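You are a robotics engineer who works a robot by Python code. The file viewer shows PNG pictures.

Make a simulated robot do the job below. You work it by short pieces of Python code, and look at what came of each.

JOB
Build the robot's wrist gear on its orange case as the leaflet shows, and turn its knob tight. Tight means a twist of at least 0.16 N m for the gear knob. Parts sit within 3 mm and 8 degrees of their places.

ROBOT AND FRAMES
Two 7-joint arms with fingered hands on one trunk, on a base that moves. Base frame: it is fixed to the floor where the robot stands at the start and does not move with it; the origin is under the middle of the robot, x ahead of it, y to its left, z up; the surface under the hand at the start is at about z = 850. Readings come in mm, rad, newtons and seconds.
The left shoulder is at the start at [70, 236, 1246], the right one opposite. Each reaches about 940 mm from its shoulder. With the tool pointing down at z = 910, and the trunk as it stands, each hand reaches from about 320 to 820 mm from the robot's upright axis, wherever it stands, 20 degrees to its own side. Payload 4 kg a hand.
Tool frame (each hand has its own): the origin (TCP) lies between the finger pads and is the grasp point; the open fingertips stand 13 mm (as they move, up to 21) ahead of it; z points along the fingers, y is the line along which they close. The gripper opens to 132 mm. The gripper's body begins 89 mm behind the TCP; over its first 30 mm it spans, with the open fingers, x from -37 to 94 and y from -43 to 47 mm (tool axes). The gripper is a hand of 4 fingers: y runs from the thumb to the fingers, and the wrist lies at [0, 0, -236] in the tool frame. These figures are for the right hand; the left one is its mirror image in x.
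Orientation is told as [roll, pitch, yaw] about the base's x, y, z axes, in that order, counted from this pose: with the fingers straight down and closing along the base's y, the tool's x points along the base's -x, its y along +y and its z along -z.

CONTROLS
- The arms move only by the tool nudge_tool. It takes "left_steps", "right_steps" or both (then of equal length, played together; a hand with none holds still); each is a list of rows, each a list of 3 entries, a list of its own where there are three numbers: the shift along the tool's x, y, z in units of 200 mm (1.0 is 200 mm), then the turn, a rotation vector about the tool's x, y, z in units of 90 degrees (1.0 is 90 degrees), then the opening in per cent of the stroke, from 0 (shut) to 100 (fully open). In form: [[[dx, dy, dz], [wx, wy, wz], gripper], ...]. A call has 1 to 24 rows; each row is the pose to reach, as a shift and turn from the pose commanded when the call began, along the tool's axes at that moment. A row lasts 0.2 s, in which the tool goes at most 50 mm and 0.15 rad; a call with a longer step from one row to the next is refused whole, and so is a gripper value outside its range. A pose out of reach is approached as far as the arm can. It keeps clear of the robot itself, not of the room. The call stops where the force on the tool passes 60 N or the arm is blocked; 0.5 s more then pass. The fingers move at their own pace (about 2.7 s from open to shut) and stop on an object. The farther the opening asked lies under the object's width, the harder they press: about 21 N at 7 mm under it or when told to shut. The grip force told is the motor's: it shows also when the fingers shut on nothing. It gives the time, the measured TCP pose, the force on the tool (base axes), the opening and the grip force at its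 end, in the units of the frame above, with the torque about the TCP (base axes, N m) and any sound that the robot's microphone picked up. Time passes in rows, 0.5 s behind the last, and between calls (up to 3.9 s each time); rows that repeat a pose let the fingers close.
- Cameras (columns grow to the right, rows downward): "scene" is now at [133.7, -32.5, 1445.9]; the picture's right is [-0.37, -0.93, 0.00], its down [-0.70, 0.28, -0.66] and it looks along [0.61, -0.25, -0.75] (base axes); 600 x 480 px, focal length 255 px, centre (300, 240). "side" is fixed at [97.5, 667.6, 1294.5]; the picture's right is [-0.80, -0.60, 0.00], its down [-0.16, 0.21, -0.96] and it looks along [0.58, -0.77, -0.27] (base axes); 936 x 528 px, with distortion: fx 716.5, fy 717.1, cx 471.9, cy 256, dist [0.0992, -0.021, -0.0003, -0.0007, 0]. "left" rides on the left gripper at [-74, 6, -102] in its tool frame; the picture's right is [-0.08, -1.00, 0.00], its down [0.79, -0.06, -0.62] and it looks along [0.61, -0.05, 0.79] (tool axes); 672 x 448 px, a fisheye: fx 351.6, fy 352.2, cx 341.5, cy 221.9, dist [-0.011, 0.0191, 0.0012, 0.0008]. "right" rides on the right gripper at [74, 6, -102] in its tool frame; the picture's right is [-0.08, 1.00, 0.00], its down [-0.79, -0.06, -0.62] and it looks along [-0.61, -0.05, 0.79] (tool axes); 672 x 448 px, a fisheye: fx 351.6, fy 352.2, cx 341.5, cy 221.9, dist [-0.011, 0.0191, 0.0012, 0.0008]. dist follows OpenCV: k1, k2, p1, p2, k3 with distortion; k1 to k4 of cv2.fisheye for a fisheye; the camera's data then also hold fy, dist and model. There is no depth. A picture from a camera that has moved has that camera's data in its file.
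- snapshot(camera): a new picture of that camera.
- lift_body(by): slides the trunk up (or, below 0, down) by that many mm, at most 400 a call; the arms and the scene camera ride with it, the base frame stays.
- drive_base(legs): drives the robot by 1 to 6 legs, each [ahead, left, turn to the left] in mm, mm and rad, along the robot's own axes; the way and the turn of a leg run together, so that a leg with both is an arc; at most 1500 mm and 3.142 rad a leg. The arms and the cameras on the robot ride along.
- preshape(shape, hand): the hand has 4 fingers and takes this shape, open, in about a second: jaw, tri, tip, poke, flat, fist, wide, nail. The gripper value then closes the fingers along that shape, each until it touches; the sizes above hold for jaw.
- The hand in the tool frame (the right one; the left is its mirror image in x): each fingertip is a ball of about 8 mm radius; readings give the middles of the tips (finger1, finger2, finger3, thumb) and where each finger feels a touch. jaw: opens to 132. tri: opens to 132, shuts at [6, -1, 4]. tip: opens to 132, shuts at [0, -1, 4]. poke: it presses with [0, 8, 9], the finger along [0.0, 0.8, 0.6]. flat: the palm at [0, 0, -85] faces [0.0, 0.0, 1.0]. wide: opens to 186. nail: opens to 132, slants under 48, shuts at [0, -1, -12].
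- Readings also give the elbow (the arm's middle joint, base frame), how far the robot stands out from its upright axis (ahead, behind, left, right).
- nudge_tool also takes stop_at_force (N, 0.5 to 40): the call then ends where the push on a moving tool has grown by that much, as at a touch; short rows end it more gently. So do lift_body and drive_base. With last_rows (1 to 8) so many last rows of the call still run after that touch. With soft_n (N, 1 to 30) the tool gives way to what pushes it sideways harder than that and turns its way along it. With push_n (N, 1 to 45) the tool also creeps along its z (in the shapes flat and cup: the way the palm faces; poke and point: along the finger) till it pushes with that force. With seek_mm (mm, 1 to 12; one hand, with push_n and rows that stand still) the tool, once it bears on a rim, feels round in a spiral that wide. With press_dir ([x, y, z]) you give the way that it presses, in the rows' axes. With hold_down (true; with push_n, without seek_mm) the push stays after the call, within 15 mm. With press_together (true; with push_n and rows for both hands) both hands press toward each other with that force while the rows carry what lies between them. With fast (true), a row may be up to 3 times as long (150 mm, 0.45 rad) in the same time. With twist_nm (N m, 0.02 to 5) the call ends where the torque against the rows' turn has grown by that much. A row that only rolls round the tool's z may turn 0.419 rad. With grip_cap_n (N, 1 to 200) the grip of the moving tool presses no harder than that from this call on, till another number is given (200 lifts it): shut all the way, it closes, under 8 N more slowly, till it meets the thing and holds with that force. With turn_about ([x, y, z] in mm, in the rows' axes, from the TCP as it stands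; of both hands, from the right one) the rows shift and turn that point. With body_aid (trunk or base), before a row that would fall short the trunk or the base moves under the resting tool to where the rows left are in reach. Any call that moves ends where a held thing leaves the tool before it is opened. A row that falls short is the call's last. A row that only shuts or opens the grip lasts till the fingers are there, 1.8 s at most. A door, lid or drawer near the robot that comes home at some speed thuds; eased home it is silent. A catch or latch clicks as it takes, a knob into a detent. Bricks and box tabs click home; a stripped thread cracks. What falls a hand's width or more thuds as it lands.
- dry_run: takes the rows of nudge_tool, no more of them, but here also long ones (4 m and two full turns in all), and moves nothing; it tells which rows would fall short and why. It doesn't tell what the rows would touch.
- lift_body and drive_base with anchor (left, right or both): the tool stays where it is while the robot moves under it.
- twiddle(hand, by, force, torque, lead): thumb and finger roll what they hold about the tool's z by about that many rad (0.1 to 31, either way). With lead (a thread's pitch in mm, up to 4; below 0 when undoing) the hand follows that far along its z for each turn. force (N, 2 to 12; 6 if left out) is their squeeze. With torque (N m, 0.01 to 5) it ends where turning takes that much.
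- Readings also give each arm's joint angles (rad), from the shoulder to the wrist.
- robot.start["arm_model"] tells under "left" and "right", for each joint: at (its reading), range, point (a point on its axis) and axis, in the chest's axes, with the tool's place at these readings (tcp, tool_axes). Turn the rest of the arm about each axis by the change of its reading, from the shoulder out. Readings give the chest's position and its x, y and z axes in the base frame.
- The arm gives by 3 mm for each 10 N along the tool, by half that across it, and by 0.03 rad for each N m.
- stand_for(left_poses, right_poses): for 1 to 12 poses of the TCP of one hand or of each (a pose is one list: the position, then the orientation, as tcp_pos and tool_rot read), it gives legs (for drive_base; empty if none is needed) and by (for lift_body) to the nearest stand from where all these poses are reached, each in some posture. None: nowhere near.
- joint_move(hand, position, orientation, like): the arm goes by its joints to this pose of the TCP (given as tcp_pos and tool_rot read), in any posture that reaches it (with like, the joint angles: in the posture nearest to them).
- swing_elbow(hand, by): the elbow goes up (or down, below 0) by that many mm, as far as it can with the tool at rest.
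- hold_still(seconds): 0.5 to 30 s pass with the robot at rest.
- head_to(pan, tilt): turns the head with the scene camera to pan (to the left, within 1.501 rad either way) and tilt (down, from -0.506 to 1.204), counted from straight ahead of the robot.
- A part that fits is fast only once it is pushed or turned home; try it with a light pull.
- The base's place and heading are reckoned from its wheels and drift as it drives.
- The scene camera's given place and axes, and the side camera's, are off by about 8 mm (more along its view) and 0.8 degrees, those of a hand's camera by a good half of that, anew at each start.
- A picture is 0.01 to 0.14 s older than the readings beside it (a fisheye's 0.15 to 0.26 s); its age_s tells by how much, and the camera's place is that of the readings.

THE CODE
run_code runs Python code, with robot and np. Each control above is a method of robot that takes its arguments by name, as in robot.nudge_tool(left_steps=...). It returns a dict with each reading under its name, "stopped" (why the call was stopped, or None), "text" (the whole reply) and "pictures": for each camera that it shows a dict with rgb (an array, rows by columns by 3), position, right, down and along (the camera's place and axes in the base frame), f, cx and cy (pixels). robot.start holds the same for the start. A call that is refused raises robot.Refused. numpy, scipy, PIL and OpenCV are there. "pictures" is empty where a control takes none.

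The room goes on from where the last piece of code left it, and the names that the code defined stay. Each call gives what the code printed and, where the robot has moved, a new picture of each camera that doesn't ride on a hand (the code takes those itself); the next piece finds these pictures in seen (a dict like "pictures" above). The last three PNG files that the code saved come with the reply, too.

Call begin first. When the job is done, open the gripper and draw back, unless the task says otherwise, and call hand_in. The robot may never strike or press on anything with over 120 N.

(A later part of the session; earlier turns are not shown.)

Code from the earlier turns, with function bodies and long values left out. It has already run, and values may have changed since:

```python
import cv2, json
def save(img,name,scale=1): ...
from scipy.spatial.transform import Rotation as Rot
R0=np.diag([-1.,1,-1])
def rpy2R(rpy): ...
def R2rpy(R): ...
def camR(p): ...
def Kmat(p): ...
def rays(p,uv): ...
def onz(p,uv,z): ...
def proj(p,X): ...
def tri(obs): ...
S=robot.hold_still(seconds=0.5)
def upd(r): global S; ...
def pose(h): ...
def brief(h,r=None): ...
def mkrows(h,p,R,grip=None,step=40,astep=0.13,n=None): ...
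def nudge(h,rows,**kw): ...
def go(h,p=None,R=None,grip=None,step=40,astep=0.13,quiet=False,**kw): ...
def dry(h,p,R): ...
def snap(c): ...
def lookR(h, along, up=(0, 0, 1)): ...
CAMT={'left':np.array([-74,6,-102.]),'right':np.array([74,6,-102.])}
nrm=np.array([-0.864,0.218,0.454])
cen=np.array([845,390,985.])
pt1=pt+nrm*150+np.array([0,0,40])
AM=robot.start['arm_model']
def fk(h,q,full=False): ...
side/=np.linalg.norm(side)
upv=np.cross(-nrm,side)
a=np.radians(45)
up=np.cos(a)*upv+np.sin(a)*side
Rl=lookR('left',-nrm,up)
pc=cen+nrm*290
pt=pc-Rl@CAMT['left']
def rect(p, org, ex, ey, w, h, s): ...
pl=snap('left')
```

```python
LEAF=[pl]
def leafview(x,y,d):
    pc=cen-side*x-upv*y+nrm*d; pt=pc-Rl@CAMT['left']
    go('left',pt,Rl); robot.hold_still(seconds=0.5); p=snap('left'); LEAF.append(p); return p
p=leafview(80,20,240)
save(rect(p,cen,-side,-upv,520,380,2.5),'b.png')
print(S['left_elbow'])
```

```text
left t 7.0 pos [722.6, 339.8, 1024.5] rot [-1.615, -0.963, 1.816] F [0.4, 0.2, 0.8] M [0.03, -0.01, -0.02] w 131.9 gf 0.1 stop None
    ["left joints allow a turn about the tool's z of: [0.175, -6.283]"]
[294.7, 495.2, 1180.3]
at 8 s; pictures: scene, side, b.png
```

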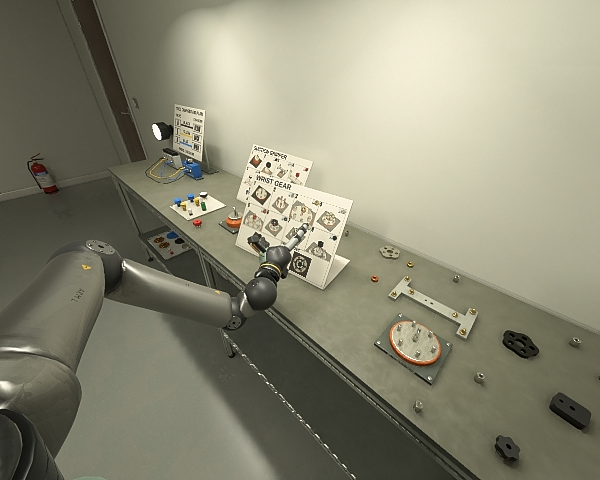

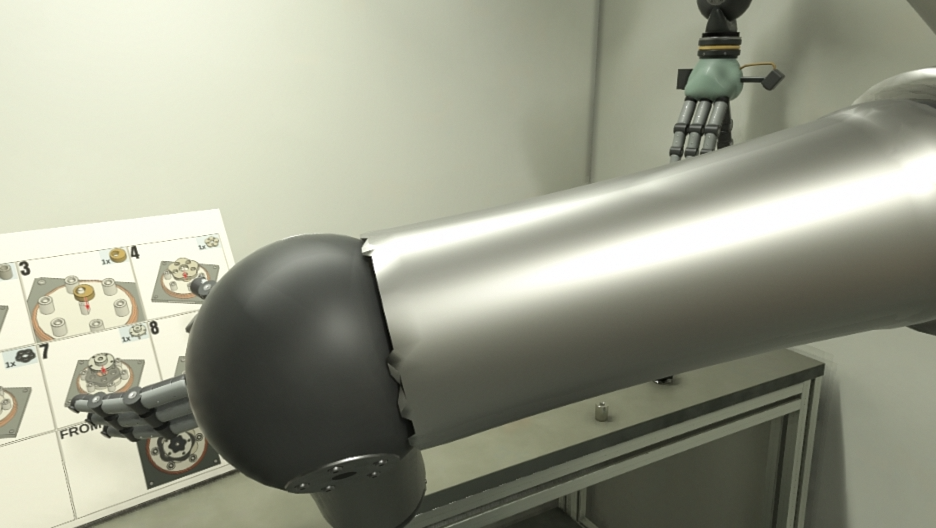

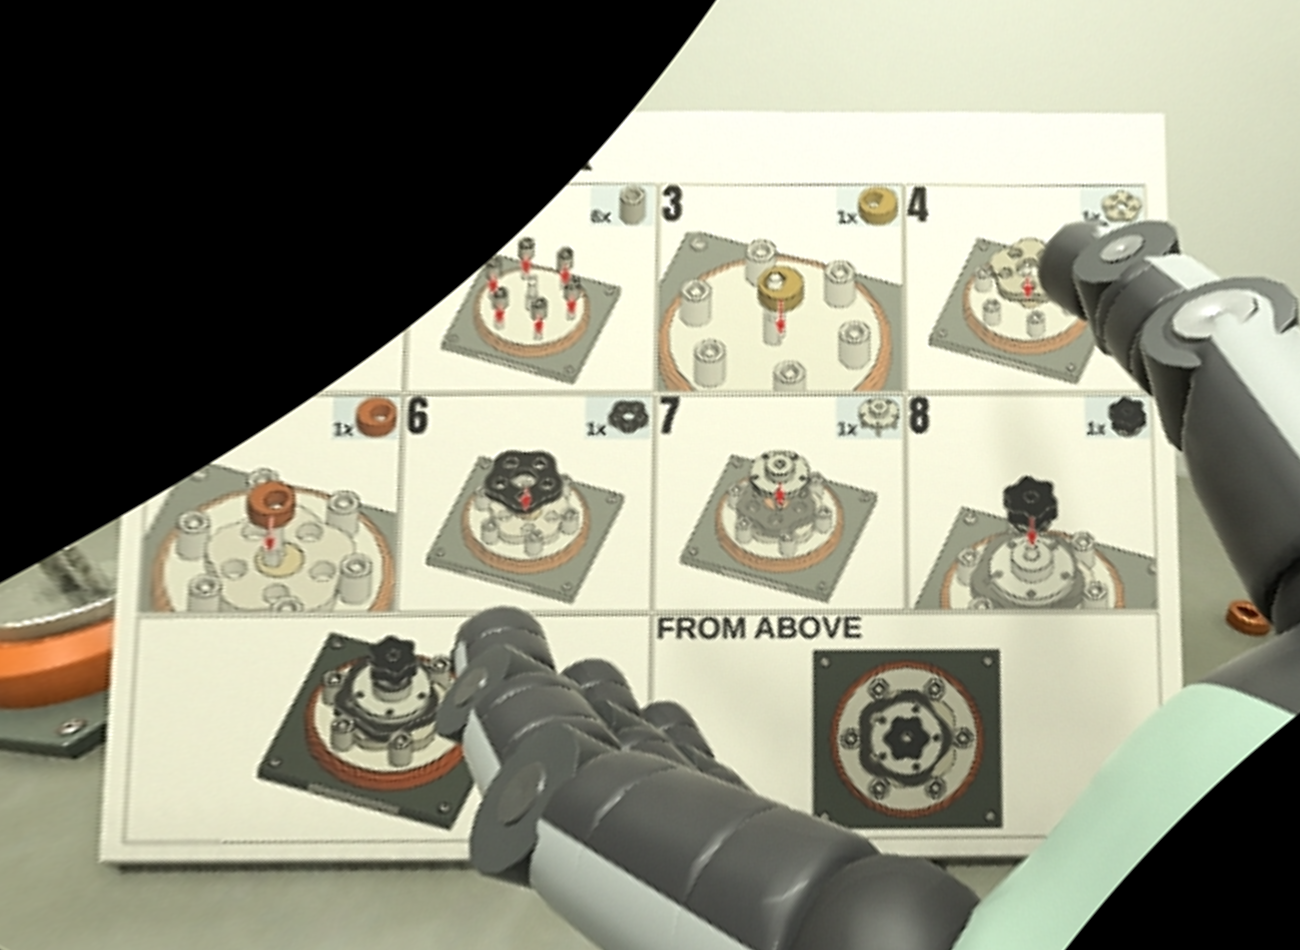

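```python
def rp(px): return cen-side*(px[0]/2.5-260)-upv*(px[1]/2.5-190)
P=[]
for a,b in [((893,382),(905,393)),((645,382),(655,394)),((990,813),(1002,828)),((805,638),(813,650)),((391,602),(398,613)),((1157,97),(1165,114)),((113,842),(100,862))]:
    X=tri([(LEAF[0],proj(LEAF[0],rp(a))[0]),(LEAF[1],proj(LEAF[1],rp(b))[0])]); P.append(X)
    print(X,(X-cen)@nrm,(X-cen)@-side,(X-cen)@-upv)
print(S['left_fingertips'],[pose('left')[0]+pose('left')[1]@np.array(t) for t in S['left_fingertips']])
```

```text
[ 857.21  279.3  1008.91] -23.824066066396707 104.35285558083153 -38.97486728307355
[ 873.85  385.17 1011.78] -13.819972803500695 -2.3782405485641798 -37.09720218289042
[753.15 268.49 857.53] -5.002591257537345 140.29228081899024 140.52278953843398
[806.49 333.42 918.93] -9.054444606165672 64.28051485616663 69.54668946295094
[852.94 497.18 933.72] -6.773500793770473 -105.86049824519029 54.09951040283404
[ 892.21  147.32 1118.93] -32.88919556347618 223.75462841152677 -167.0800169943333
[824.84 611.06 857.97] 7.9364742188270165 -209.40548504015692 146.6244327352368
[[-23.1, 74.0, 5.0], [-0.2, 73.8, 4.7], [23.0, 73.5, 5.0], [0.1, -76.1, 3.2]] [array([ 712.73,  413.3 , 1001.37]), array([715.64, 400.39, 982.68]), array([719.2 , 387.36, 963.81]), array([ 737.63,  279.05, 1067.91])]
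at 8 s; pictures: none, as the robot has not moved
```

```python
P=np.array(P); m=P.mean(0); n2=np.linalg.svd(P-m)[2][2]; n2*=np.sign(n2@nrm)
side2=np.cross([0,0,1],-n2); side2/=np.linalg.norm(side2); up2=np.cross(-n2,side2)
cen2=cen+n2*((m-cen)@n2)
def panel(p,x,y,w=110,h=100,s=9): return rect(p,cen2-side2*x-up2*y,-side2,-up2,w,h,s)
p=leafview(90,65,170)
save(panel(p,102,105,90,90,11),'a.png')
save(panel(p,102,5,220,100,6),'b.png')
p=leafview(90,-60,160)
save(panel(p,102,-82,220,100,6),'c.png')
```

```text
left t 8.7 pos [757.7, 321.1, 949.0] rot [-1.619, -0.962, 1.809] F [0.5, 0.0, 0.2] M [-0.02, -0.05, 0.0] w 131.9 gf 0.0 stop None
    ["left joints allow a turn about the tool's z of: [0.349, -6.283]"]
left t 10.4 pos [824.9, 304.5, 1055.7] rot [-1.614, -0.974, 1.816] F [0.1, 0.5, 1.0] M [-0.01, -0.03, 0.0] w 131.9 gf 0.0 stop None
    ["left joints allow a turn about the tool's z of: [0.873, -6.283]"]
at 11 s; pictures: scene, side, a.png, b.png, c.png
```

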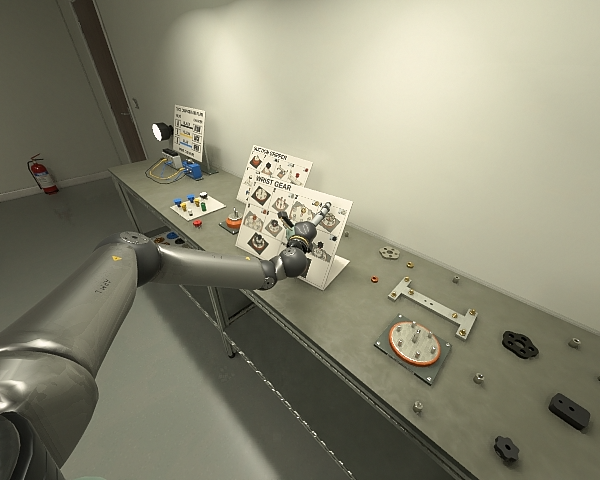

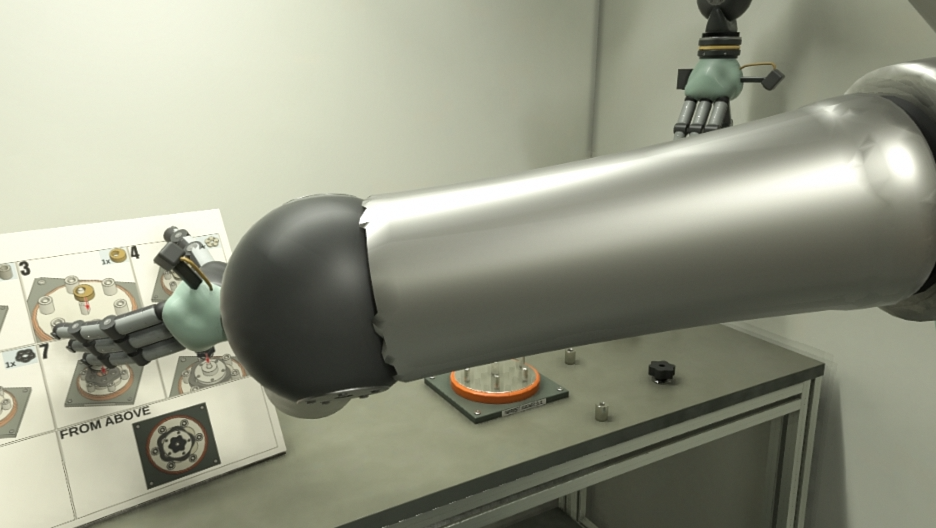

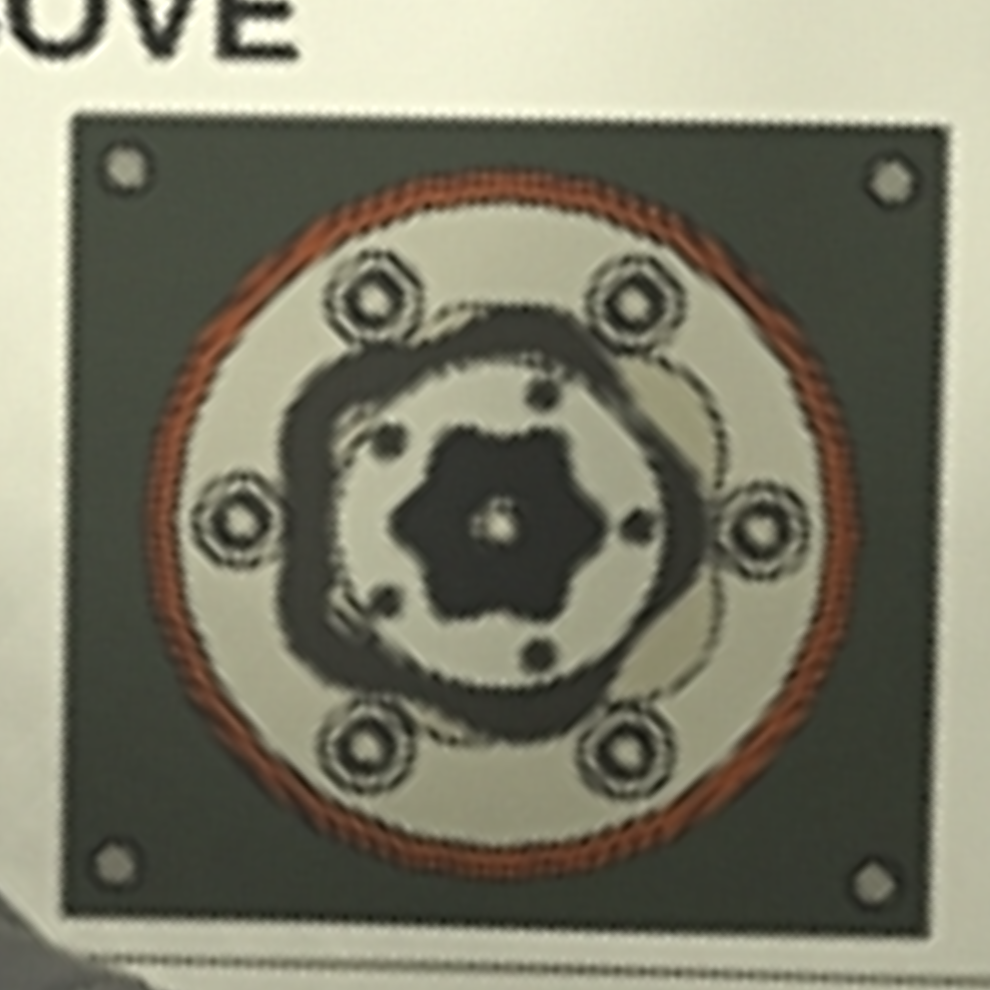

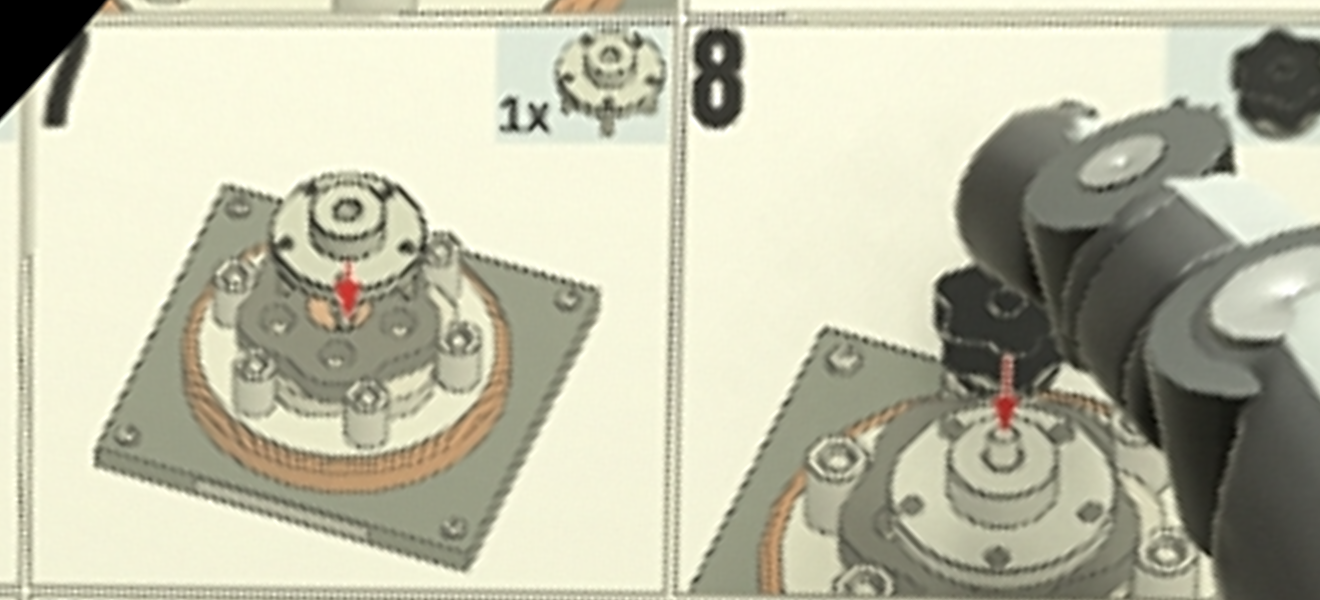

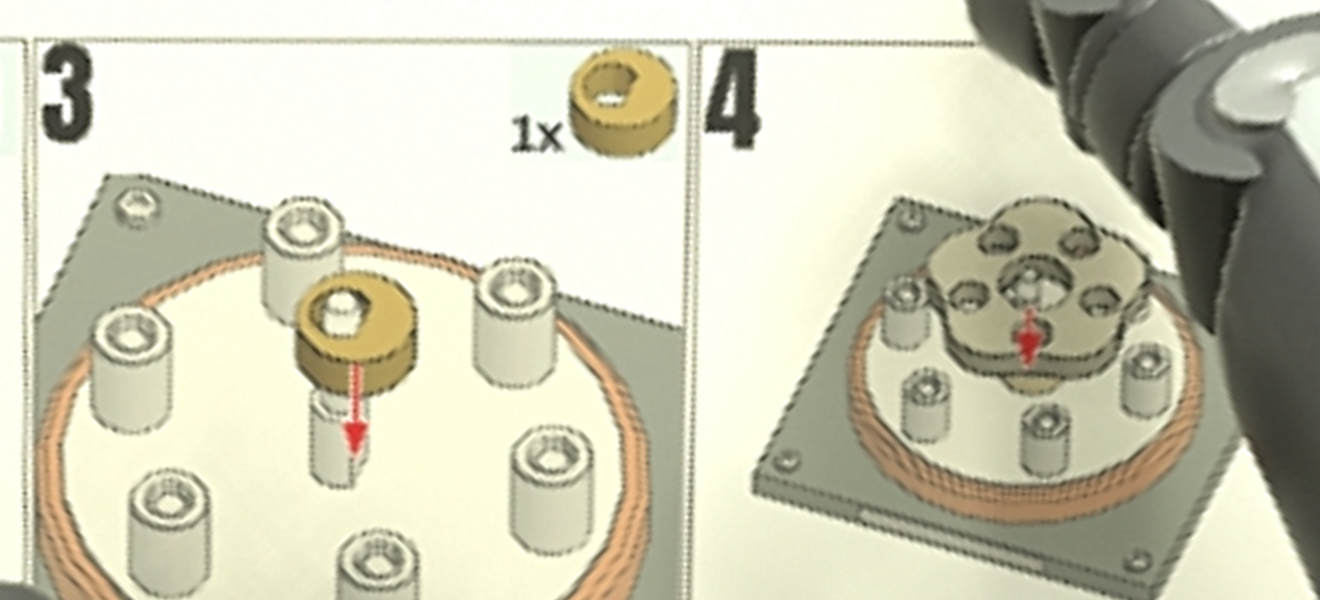

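```python
p=leafview(60,-30,200)
p=leafview(-90,5,180)
save(panel(p,-100,7,220,100,6),'a.png')
save(panel(p,-100,-80,220,100,6),'b.png')
p=leafview(-100,65,185)
save(panel(p,-100,95,220,100,6),'c.png')
```

```text
left t 11.7 pos [780.2, 346.8, 1048.3] rot [-1.613, -0.96, 1.804] F [0.3, 1.0, -0.4] M [-0.01, -0.01, 0.0] w 131.9 gf 0.1 stop None
    ["left joints allow a turn about the tool's z of: [0.524, -6.283]"]
left t 13.5 pos [820.9, 493.6, 1007.6] rot [-1.613, -0.968, 1.808] F [-0.4, 0.7, 0.6] M [-0.03, 0.02, -0.03] w 131.9 gf 0.1 stop None
    ["left joints allow a turn about the tool's z of: [0.873, -6.283]"]
left t 14.9 pos [793.7, 511.3, 956.7] rot [-1.613, -0.968, 1.808] F [0.9, 0.4, 0.6] M [-0.02, 0.0, 0.01] w 131.9 gf 0.0 stop None
    ["left joints allow a turn about the tool's z of: [0.873, -6.283]"]
at 15 s; pictures: scene, side, a.png, b.png, c.png
```

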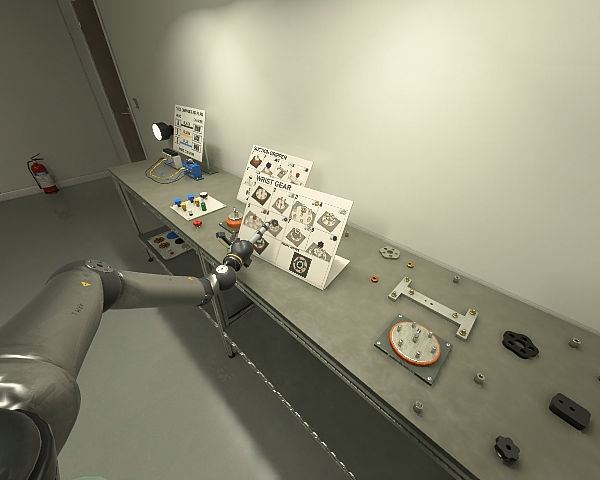

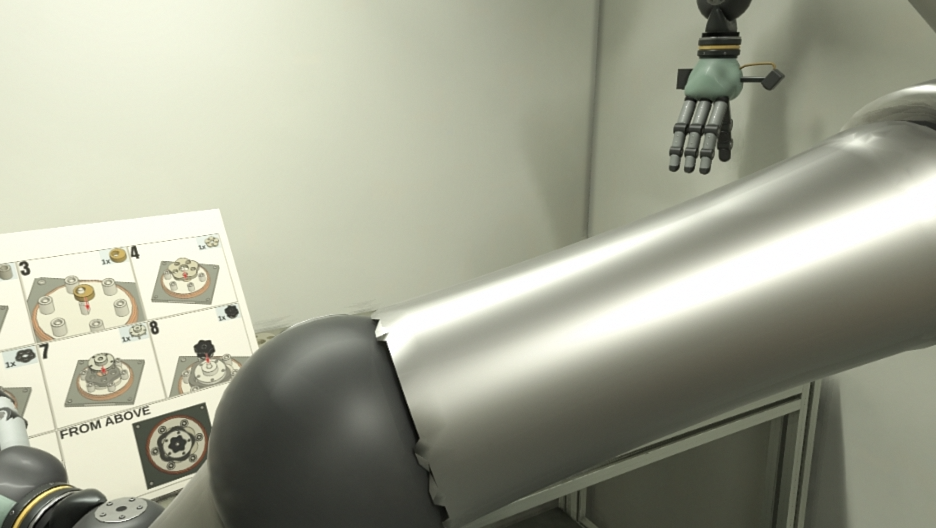

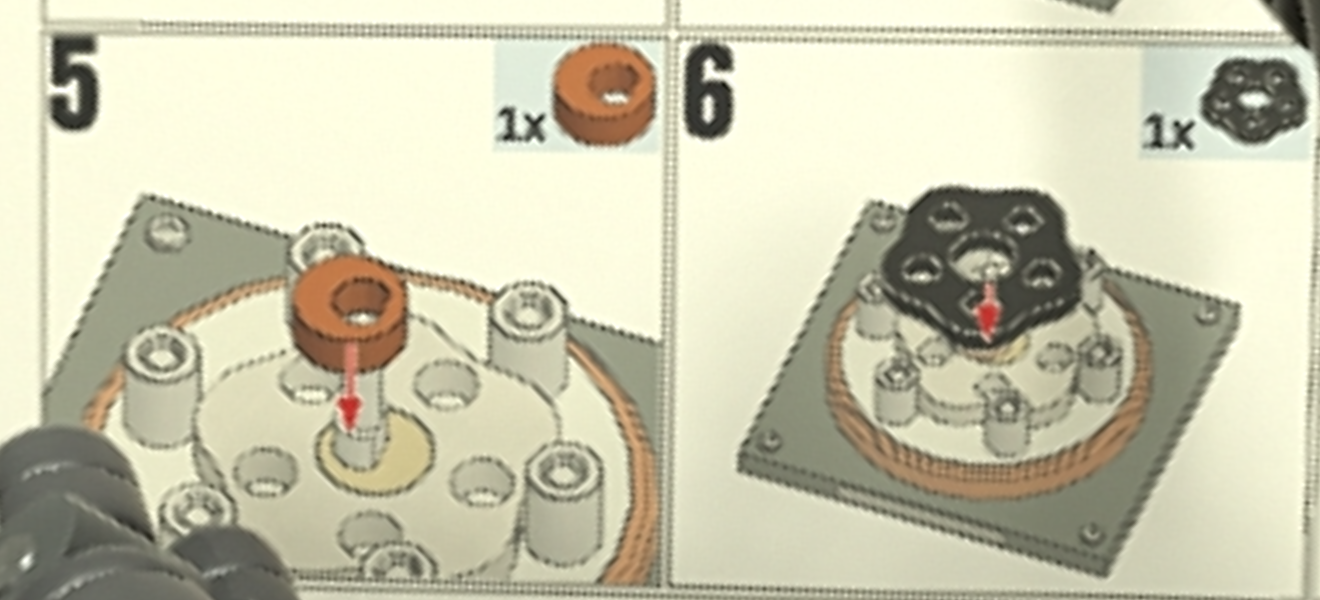

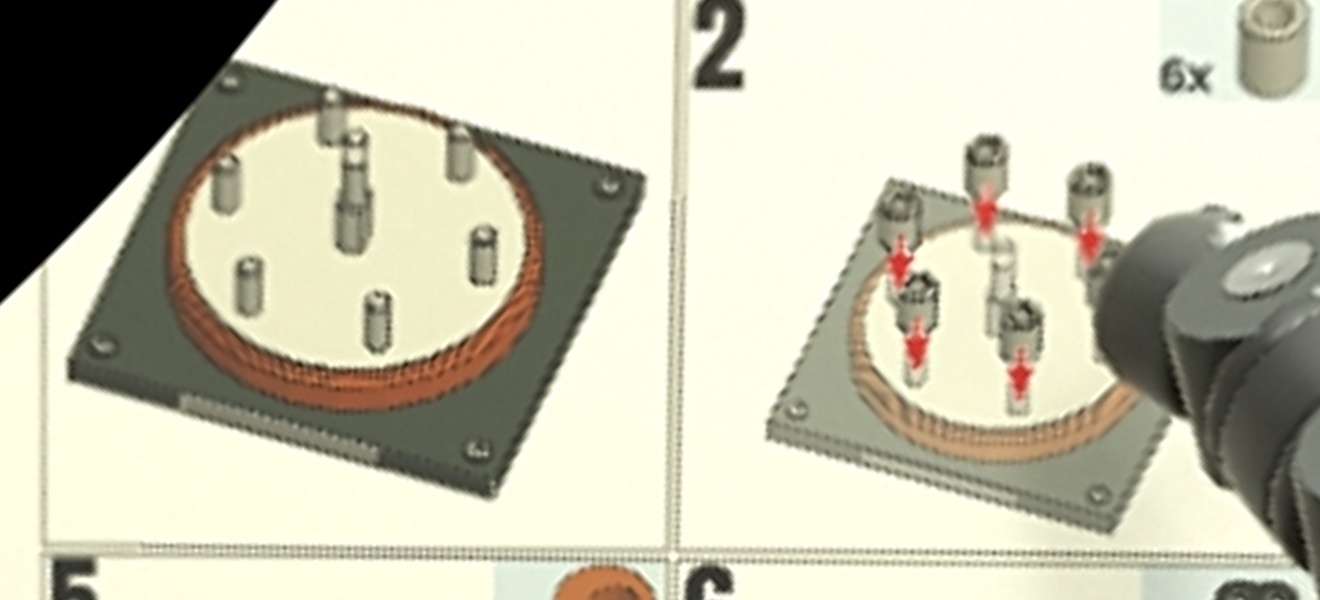

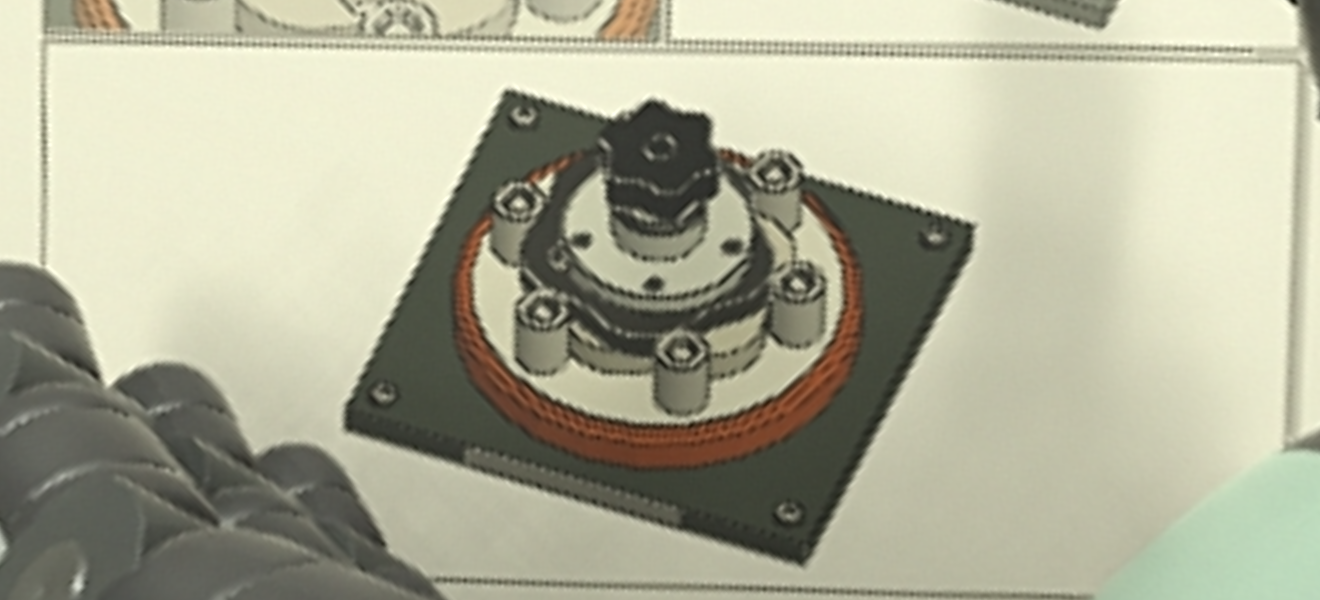

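```python
p0,R_=pose('left')
go('left',p0+nrm*150+np.array([0,0,60]),R_)
go('left',[480,300,1170],rpy2R([0,0,-0.6]))
print(S['left_joint angles'],S['left_elbow'])
r=upd(robot.head_to(pan=-0.1,tilt=0.75))
sc3=r['pictures']['scene'] if 'scene' in r['pictures'] else snap('scene')
save(sc3['rgb'],'a.png',2.2)
```

```text
left t 16.8 pos [659.7, 542.8, 1084.5] rot [-1.611, -0.968, 1.806] F [0.4, 0.1, -0.8] M [0.02, 0.0, 0.04] w 131.9 gf 0.1 stop None
    ["left joints allow a turn about the tool's z of: [0.175, -5.76]"]
left t 20.5 pos [481.3, 298.3, 1170.2] rot [0.006, -0.003, -0.594] F [-0.8, -0.2, -0.2] M [0.05, 0.01, 0.02] w 131.9 gf 0.0 stop None
    ["left joints allow a turn about the tool's z of: [0.175, -5.76]"]
[2.602, 0.75, -2.274, 1.854, -1.478, 0.679, -2.862] [224.6, 456.1, 1467.4]
at 22 s; pictures: scene, side, a.png
```

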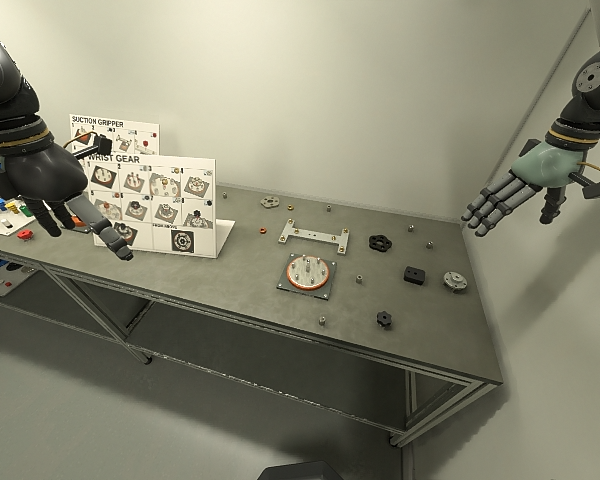

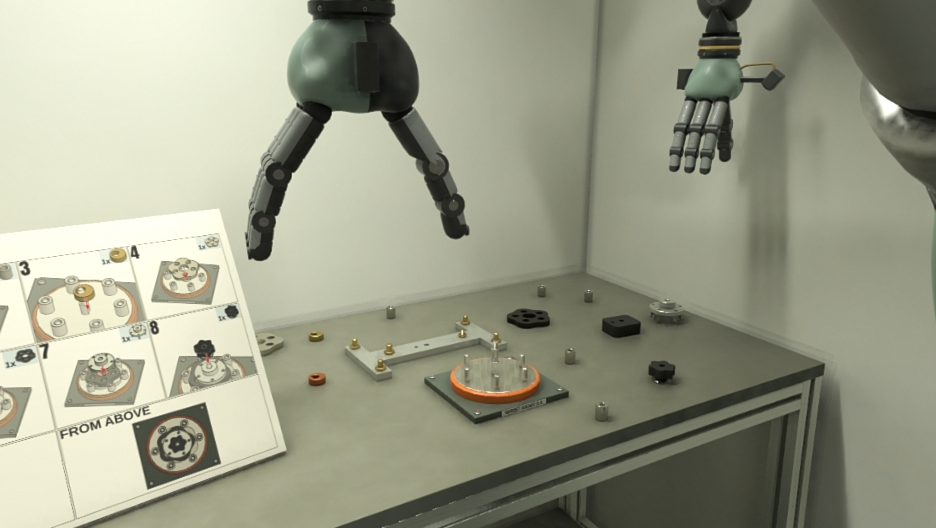

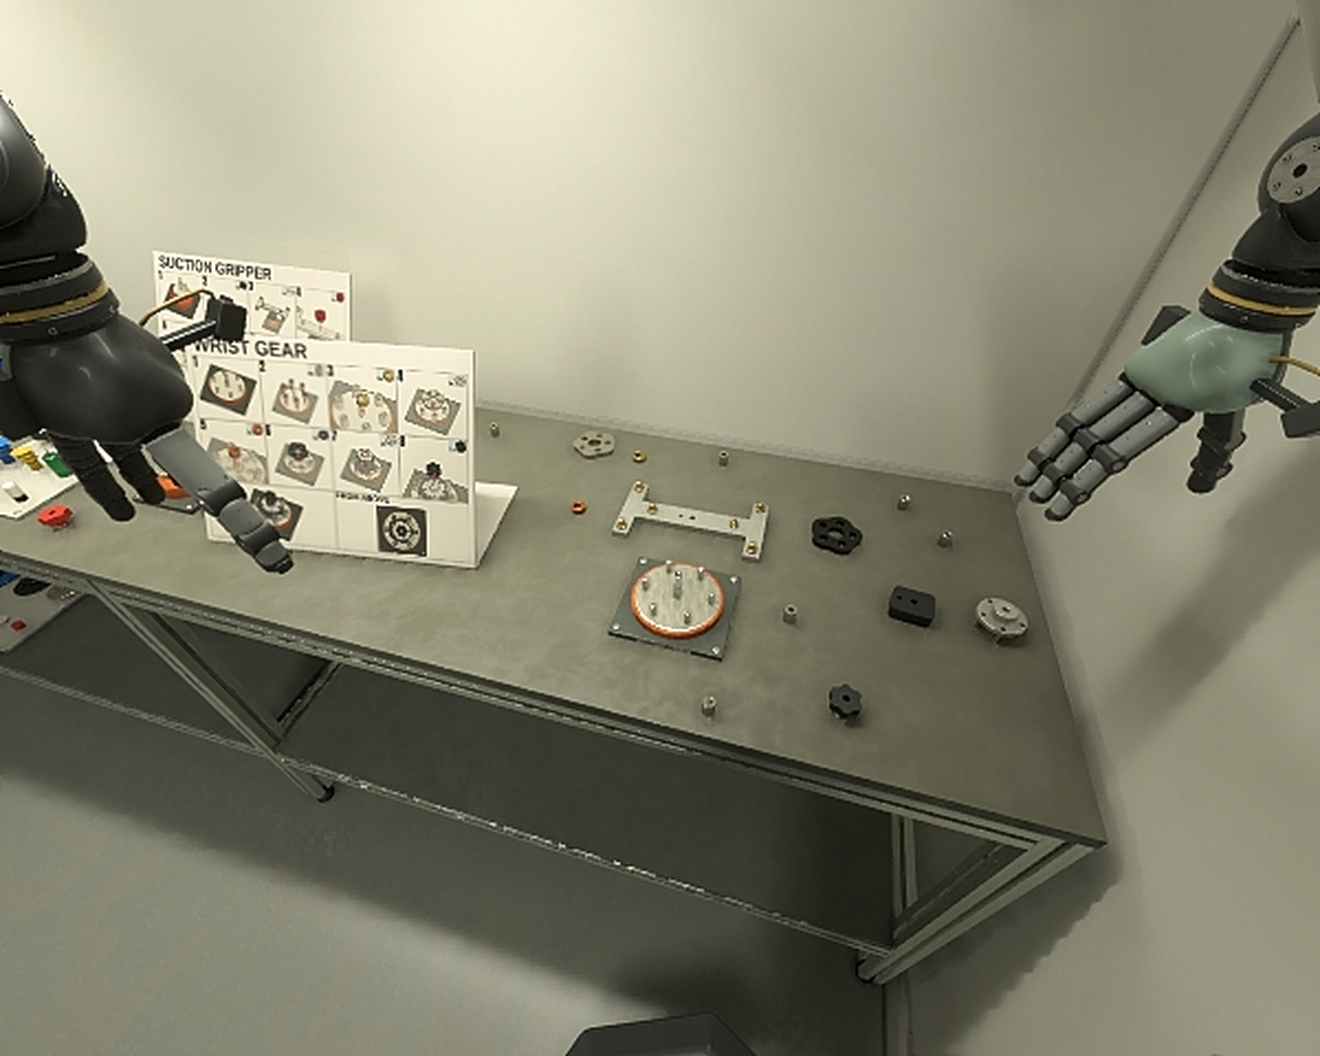

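```python
def px(a): return (a[0]/2.2-0.27,a[1]/2.2-0.27)
e1=onz(sc3,px((1104,843)),850); e2=onz(sc3,px((5,553)),850); print(e1,e2,np.degrees(np.arctan2(*(e2-e1)[:2])))
TH=-np.arctan2(*(e2-e1)[:2]); U=np.array([np.cos(TH),np.sin(TH),0]); V=np.array([-np.sin(TH),np.cos(TH),0])
def uv_(X): return np.array([X@U,X@V,X[2]])
pts=dict(case=((678,597),872),r1=((709,705),860),r2=((790,613),860),r3=((946,538),860),r4=((904,502),860),r5=((723,457),860),r6=((494,429),860),beige=((593,443),856),brass=((639,455),856),copper=((578,506),856),black=((836,533),856),flange=((1001,615),872),knob=((845,698),875),block=((912,602),870),
 leafBR=((475,568),850),leafback=((517,486),850),backL=((480,407),850),backR=((1012,490),850),frontR=((1104,843),850),footR=((868,975),0),footL=((325,797),0),wallfloor=((886,1040),0),basefront=((650,1022),300))
P0={}
for k,(a,z) in pts.items():
    X=onz(sc3,px(a),z); P0[k]=X; print(k,X,uv_(X))
print(uv_(np.array([892,147,1119.])),uv_(np.array([866,165,1117.])))
for z in (150,200,250): print(z,uv_(onz(sc3,px((620,863)),z)),uv_(onz(sc3,px((885,950)),z)))
print(S['stands out'])
```

```text
[ 291.48 -463.5   850.  ] [830.82 913.15 850.  ] 21.39403631581069
case [626.83 -80.95 872.  ] [613.16 153.29 872.  ]
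r1 [472.24 -98.37 860.  ] [475.58  80.67 860.  ]
r2 [ 594.42 -227.89  860.  ] [636.59   4.64 860.  ]
r3 [ 711.45 -502.79  860.  ] [ 845.84 -208.63  860.  ]
r4 [ 799.11 -474.14  860.  ] [ 917.01 -149.97  860.  ]
r5 [ 951.08 -202.54  860.  ] [959.42 158.34 860.  ]
r6 [1083.79  216.45  860.  ] [930.15 596.88 860.  ]
beige [1024.06   29.13  856.  ] [942.87 400.68 856.  ]
brass [977.67 -53.38 856.  ] [929.78 306.93 856.  ]
copper [846.67  55.71 856.  ] [768.01 360.72 856.  ]
black [ 742.84 -341.9   856.  ] [816.38 -47.36 856.  ]
flange [ 554.7  -496.56  872.  ] [ 697.61 -260.    872.  ]
knob [ 457.13 -252.2   875.  ] [517.63 -68.07 875.  ]
block [ 588.72 -391.54  870.  ] [ 690.98 -149.81  870.  ]
leafBR [729.2  205.59 850.  ] [603.96 457.42 850.  ]
leafback [916.72 160.72 850.  ] [794.93 484.05 850.  ]
backL [1184.95  258.12  850.  ] [1009.15  672.58  850.  ]
backR [ 822.11 -677.89  850.  ] [1012.75 -331.29  850.  ]
frontR [ 291.48 -463.5   850.  ] [ 440.47 -325.24  850.  ]
footR [ 313.68 -454.07    0.  ] [ 457.7  -308.36    0.  ]
footL [791.84 771.7    0.  ] [ 455.78 1007.37    0.  ]
wallfloor [ 214.55 -452.11    0.  ] [ 364.69 -342.7     0.  ]
basefront [256.87  -4.07 300.  ] [240.65  89.91 300.  ]
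[ 776.91  462.25 1119.  ] [ 746.14  469.53 1117.  ]
150 [476.28 226.37 150.  ] [ 472.06 -302.48  150.  ]
200 [463.32 219.41 200.  ] [ 459.26 -289.17  200.  ]
250 [450.36 212.45 250.  ] [ 446.46 -275.86  250.  ]
[573.0, 288.0, 538.0, 533.0]
at 22 s; pictures: none, as the robot has not moved
```

```python
r=upd(robot.head_to(pan=1.5,tilt=0.6))
save(snap('scene')['rgb'],'a.png',1.5)
print(proj(snap('scene'),[[97.5,667.6,1294.5],[97.5,667.6,0]]))
r=upd(robot.head_to(pan=1.3,tilt=1.15))
```

```text
[[297.53 159.44]
 [299.73 413.49]]
at 25 s; pictures: scene, side, a.png
```

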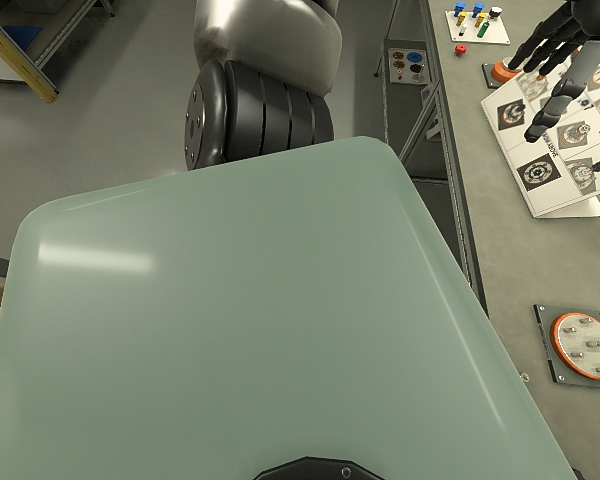

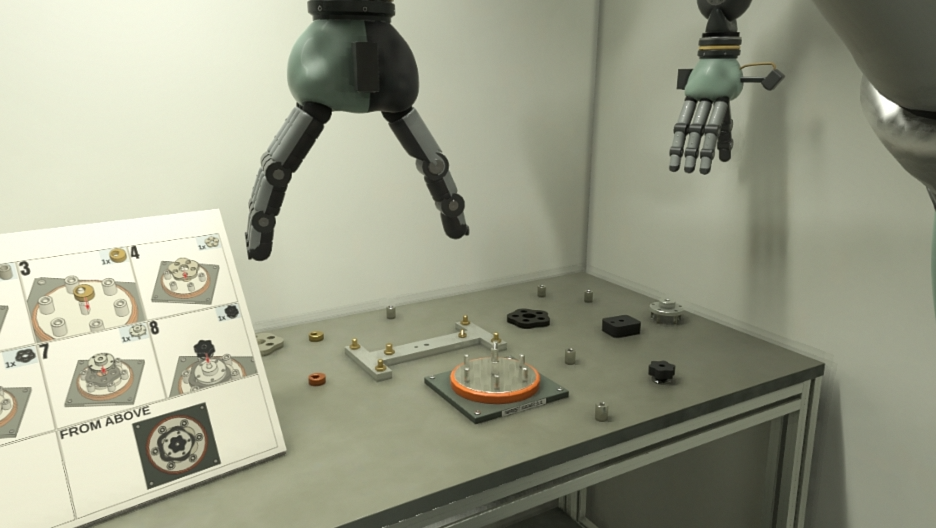

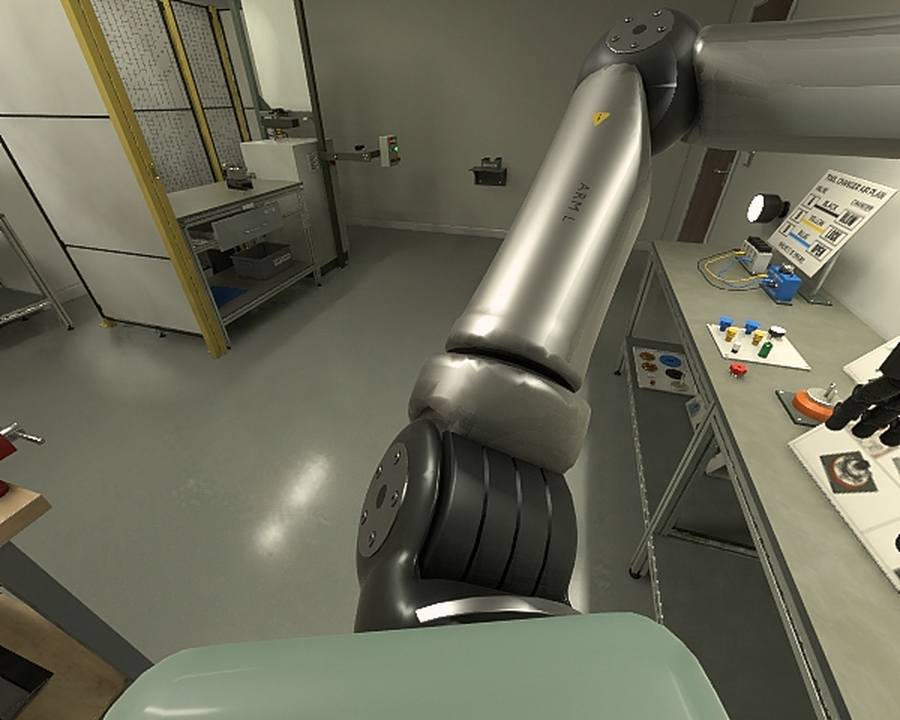

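```python
upd(robot.head_to(pan=0,tilt=0.85))
go('right',[430,-240,1120],rpy2R([0,0,0]))
go('left',[360,330,1110],rpy2R([0,0,0.3]))
print(S['right_joint angles'],S['right_elbow'],S['left_joint angles'],S['left_elbow'],S['stands out'])
t=200*V
r=upd(robot.drive_base(legs=[[float(t[0]),float(t[1]),0],[0,0,float(TH)],[110,0,0]]))
print(r['text'])
```

```text
right t 29.9 pos [448.6, -319.4, 1130.3] rot [0.0, 0.001, 0.0] F [-0.4, 0.0, 0.0] M [-0.02, 0.02, 0.01] w 131.9 gf 0.1 stop None
    ["right hand out of reach, approached as far as the arm can: row 4 (row 4: the arm would meet the robot's body; short by 11.0 mm and 0.0 rad)", "right joints allow a turn about the tool's z of: [1.396, 0.0]"]
left t 31.7 pos [359.8, 327.4, 1111.6] rot [-0.004, -0.004, 0.297] F [0.4, 0.0, 0.6] M [-0.03, -0.02, -0.03] w 131.9 gf 0.1 stop None
    ["left joints allow a turn about the tool's z of: [1.222, -4.712]"]
[2.791, -0.311, 2.539, 2.087, 0.668, 0.799, 1.571] [209.0, -145.3, 1553.0] [2.85, 1.066, -2.416, 2.351, -1.464, 0.602, -1.773] [142.1, 529.0, 1419.4] [493.0, 288.0, 610.0, 405.0]
clock: 35.9
left_tcp_pos: [631.1, 309.8, 1111.4]
left_tool_rot: [-0.005, 0.001, -0.087]
left_contact_force: [0.1, -0.9, 0.7]
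left_moment: [0.04, -0.02, 0.02]
left_width: 131.9
left_gripper_force: 0.2
left_shape: jaw
left_fingertips: [[-23.1, 74.0, 5.0], [-0.2, 73.8, 4.7], [23.0, 73.5, 5.0], [0.1, -76.1, 3.2]]
left_joint angles: [2.848, 1.063, -2.414, 2.346, -1.466, 0.606, -1.78]
left_elbow: [504.2, 576.5, 1419.4]
right_tcp_pos: [469.9, -320.5, 1131.7]
right_tool_rot: [0.001, 0.003, -0.383]
right_contact_force: [-0.1, -0.1, -0.1]
right_moment: [-0.02, 0.0, -0.02]
right_width: 131.9
right_gripper_force: 0.2
right_shape: jaw
right_fingertips: [[22.0, 74.3, 4.8], [-0.2, 74.3, 4.8], [-23.2, 73.3, 5.7], [0.0, -74.7, 4.3]]
right_joint angles: [2.793, -0.312, 2.539, 2.091, 0.668, 0.799, 1.571]
right_elbow: [311.5, -72.0, 1552.0]
trunk travel left (down, up): [-725.0, 215.0]
robot x, y, heading: [174.1, 141.3, -0.381]
stands out: [493.0, 288.0, 610.0, 405.0]
chest position: [177.9, 140.8, 1245.1]
chest axes: [[0.9277, -0.3732, -0.0027], [0.3732, 0.9278, -0.001], [0.0029, 0.0, 1.0]]
head pan, tilt: [-0.002, 0.848]
at 36 s; pictures: scene, side
```

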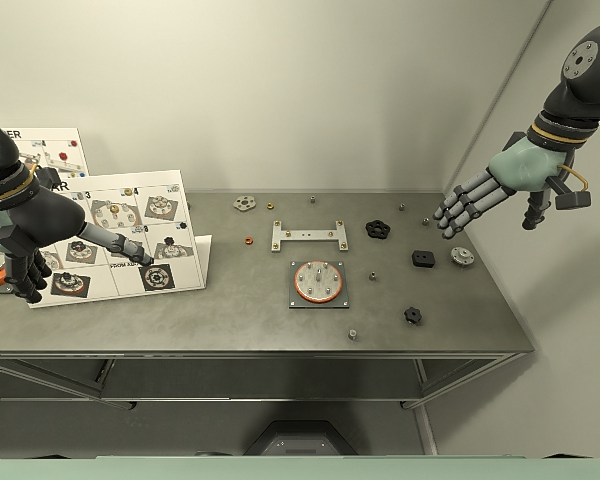

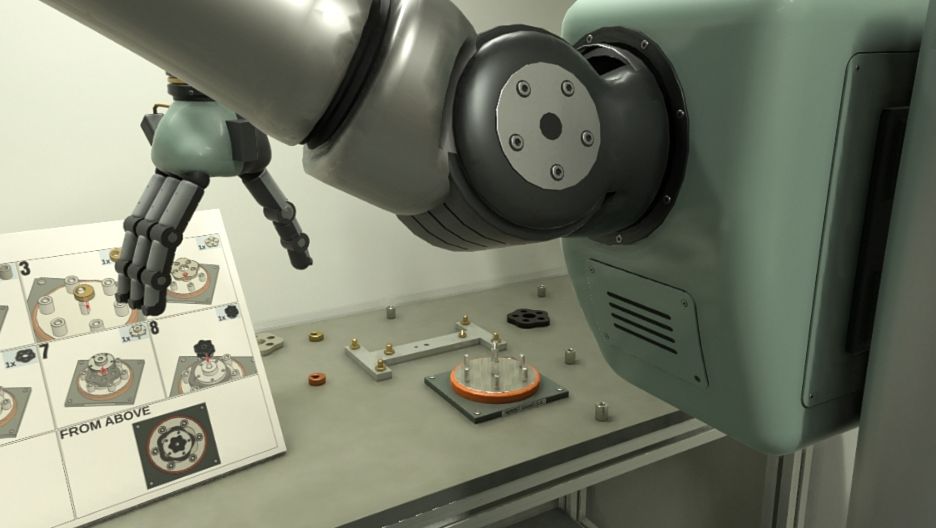

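```python
from scipy.optimize import least_squares
def W(u,v,z): return u*U+v*V+np.array([0,0,z])
def RT(yaw=0,tilt=0,roll=0):
    # yaw (deg) relative to table frame; tilt>0: fingers point away from the camera side (right hand)
    return Rot.from_euler('z',TH+np.radians(yaw)).as_matrix()@Rot.from_euler('y',-np.radians(tilt)).as_matrix()@Rot.from_euler('x',np.radians(roll)).as_matrix()@R0
def ik(h,p,R,q0,fix=None,dz=0,dxy=(0,0,0)):
    rg=np.array(AM[h]['range']); q0=np.clip(q0,rg[:,0]+1e-3,rg[:,1]-1e-3)
    def f(q):
        P,Rr=fk(h,q); e=np.r_[(P+[0,0,dz]+np.array(dxy)-p)/100,Rot.from_matrix(Rr@R.T).as_rotvec(),(q-q0)*1e-3]
        if fix is not None: e=np.r_[e,(q[fix[0]]-fix[1])*0.3]
        return e
    s=least_squares(f,q0,bounds=(rg[:,0],rg[:,1])); return s.x,np.linalg.norm(s.fun[:6])*100
q=np.array(S['right_joint angles'])
for dz in (0,100):
  for j2 in (-0.3,0,0.3,0.6,0.9):
    qq,e=ik('right',W(613,153,910),RT(0),q,fix=(1,j2),dz=dz); el=fk('right',qq,True)[2][3]
    print(dz,qq,round(e,1),uv_(el))
print(uv_(np.array(S['chest position'])))
```

```text
0 [ 1.82 -0.4   2.57  1.08  1.47  0.63  2.72] 57.2 [ 501.79   77.75 1301.43]
0 [ 1.82 -0.4   2.57  1.08  1.47  0.63  2.72] 57.2 [ 501.79   77.75 1301.43]
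0 [ 1.82 -0.4   2.57  1.08  1.47  0.63  2.72] 57.2 [ 501.79   77.75 1301.43]
0 [ 1.82 -0.4   2.57  1.08  1.47  0.63  2.72] 57.2 [ 501.79   77.75 1301.43]
0 [ 1.82 -0.4   2.57  1.08  1.47  0.63  2.72] 57.2 [ 501.79   77.75 1301.43]
100 [ 1.5  -0.4   2.53  0.63  1.42  0.86  3.  ] 49.5 [ 503.32   76.73 1197.4 ]
100 [ 1.5  -0.4   2.53  0.63  1.42  0.86  3.  ] 49.5 [ 503.32   76.73 1197.4 ]
100 [ 1.5  -0.4   2.53  0.63  1.42  0.86  3.  ] 49.5 [ 503.32   76.73 1197.4 ]
100 [ 1.5  -0.4   2.53  0.63  1.42  0.86  3.  ] 49.5 [ 503.32   76.73 1197.41]
100 [ 1.5  -0.4   2.53  0.63  1.42  0.86  3.  ] 49.5 [ 503.32   76.73 1197.41]
[ 114.28  195.99 1245.1 ]
at 36 s; pictures: none, as the robot has not moved
```

```python
for h in ('left','right'):
    a,b,c=fk(h,S[h+'_joint angles'],True); print(h,a,R2rpy(b),S[h+'_tcp_pos'],S[h+'_tool_rot'],c[3],S[h+'_elbow']); print(np.array([uv_(x) for x in c]))
print(W(613,153,910),R2rpy(RT(0)))
for dz in (0,-100,-200):
  for v in (153,50,-50,-150):
    qq,e=ik('right',W(613,v,910),RT(0),q,dz=dz); el=fk('right',qq,True)[2][3]
    print(dz,v,qq,round(e,1),uv_(el))
```

```text
left [ 628.34  311.64 1111.35] [-0.   -0.   -0.09] [631.1, 309.8, 1111.4] [-0.005, 0.001, -0.087] [ 507.77  579.21 1416.96] [504.2, 576.5, 1419.4]
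[[ 181.65  358.3  1245.16]
 [ 182.29  431.6  1245.08]
 [ 197.74  522.53 1293.38]
 [ 261.5   724.52 1416.96]
 [ 431.05  499.32 1412.17]
 [ 470.64  520.34 1347.75]
 [ 470.82  520.15 1292.75]]
right [ 467.75 -320.07 1131.44] [-0.   -0.   -0.39] [469.9, -320.5, 1131.7] [0.001, 0.003, -0.383] [ 313.9   -69.79 1552.75] [311.5, -72.0, 1552.0]
[[ 178.72   33.79 1245.68]
 [ 178.07  -39.41 1245.76]
 [ 212.19   -7.61 1338.94]
 [ 317.73   49.52 1552.75]
 [ 495.54 -126.32 1422.43]
 [ 551.87 -127.04 1367.84]
 [ 551.96 -127.12 1312.84]]
[626.57 -81.15 910.  ] [ 0.    0.   -0.37]
0 153 [ 1.82 -0.4   2.57  1.08  1.47  0.63  2.72] 57.2 [ 501.79   77.75 1301.43]
0 50 [ 2.06 -0.4   2.57  1.67  1.13  0.42  2.09] 36.2 [ 478.88   78.08 1377.43]
0 -50 [ 2.17 -0.4   2.57  1.88  0.82  0.33  1.82] 9.0 [ 463.95   78.26 1407.19]
0 -150 [ 2.19 -0.2   2.57  1.88  0.61  0.36  1.59] 0.0 [ 474.08    9.61 1423.53]
-100 153 [ 2.14 -0.4   2.57  1.5   1.47  0.45  2.4 ] 66.1 [ 468.07   78.21 1399.7 ]
-100 50 [ 2.28 -0.4   2.57  1.7   1.24  0.6   2.18] 35.5 [ 444.11   78.49 1438.01]
-100 -50 [ 2.4  -0.4   2.57  1.92  0.88  0.53  1.84] 8.7 [ 417.82   78.78 1469.8 ]
-100 -150 [ 2.43 -0.2   2.57  1.93  0.61  0.57  1.57] 0.0 [ 422.13   11.57 1489.63]
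-200 153 [ 2.43 -0.4   2.57  1.73  1.47  0.43  2.28] 73.2 [ 411.52   78.85 1476.32]
-200 50 [ 2.46 -0.4   2.57  1.63  1.38  0.78  2.37] 30.0 [ 405.47   78.91 1482.26]
-200 -50 [ 2.61 -0.4   2.57  1.88  0.94  0.76  1.92] 5.3 [ 366.83   79.31 1513.95]
-200 -150 [ 2.63 -0.2   2.55  1.88  0.64  0.81  1.6 ] 0.0 [ 368.57   11.51 1533.45]
at 36 s; pictures: none, as the robot has not moved
```

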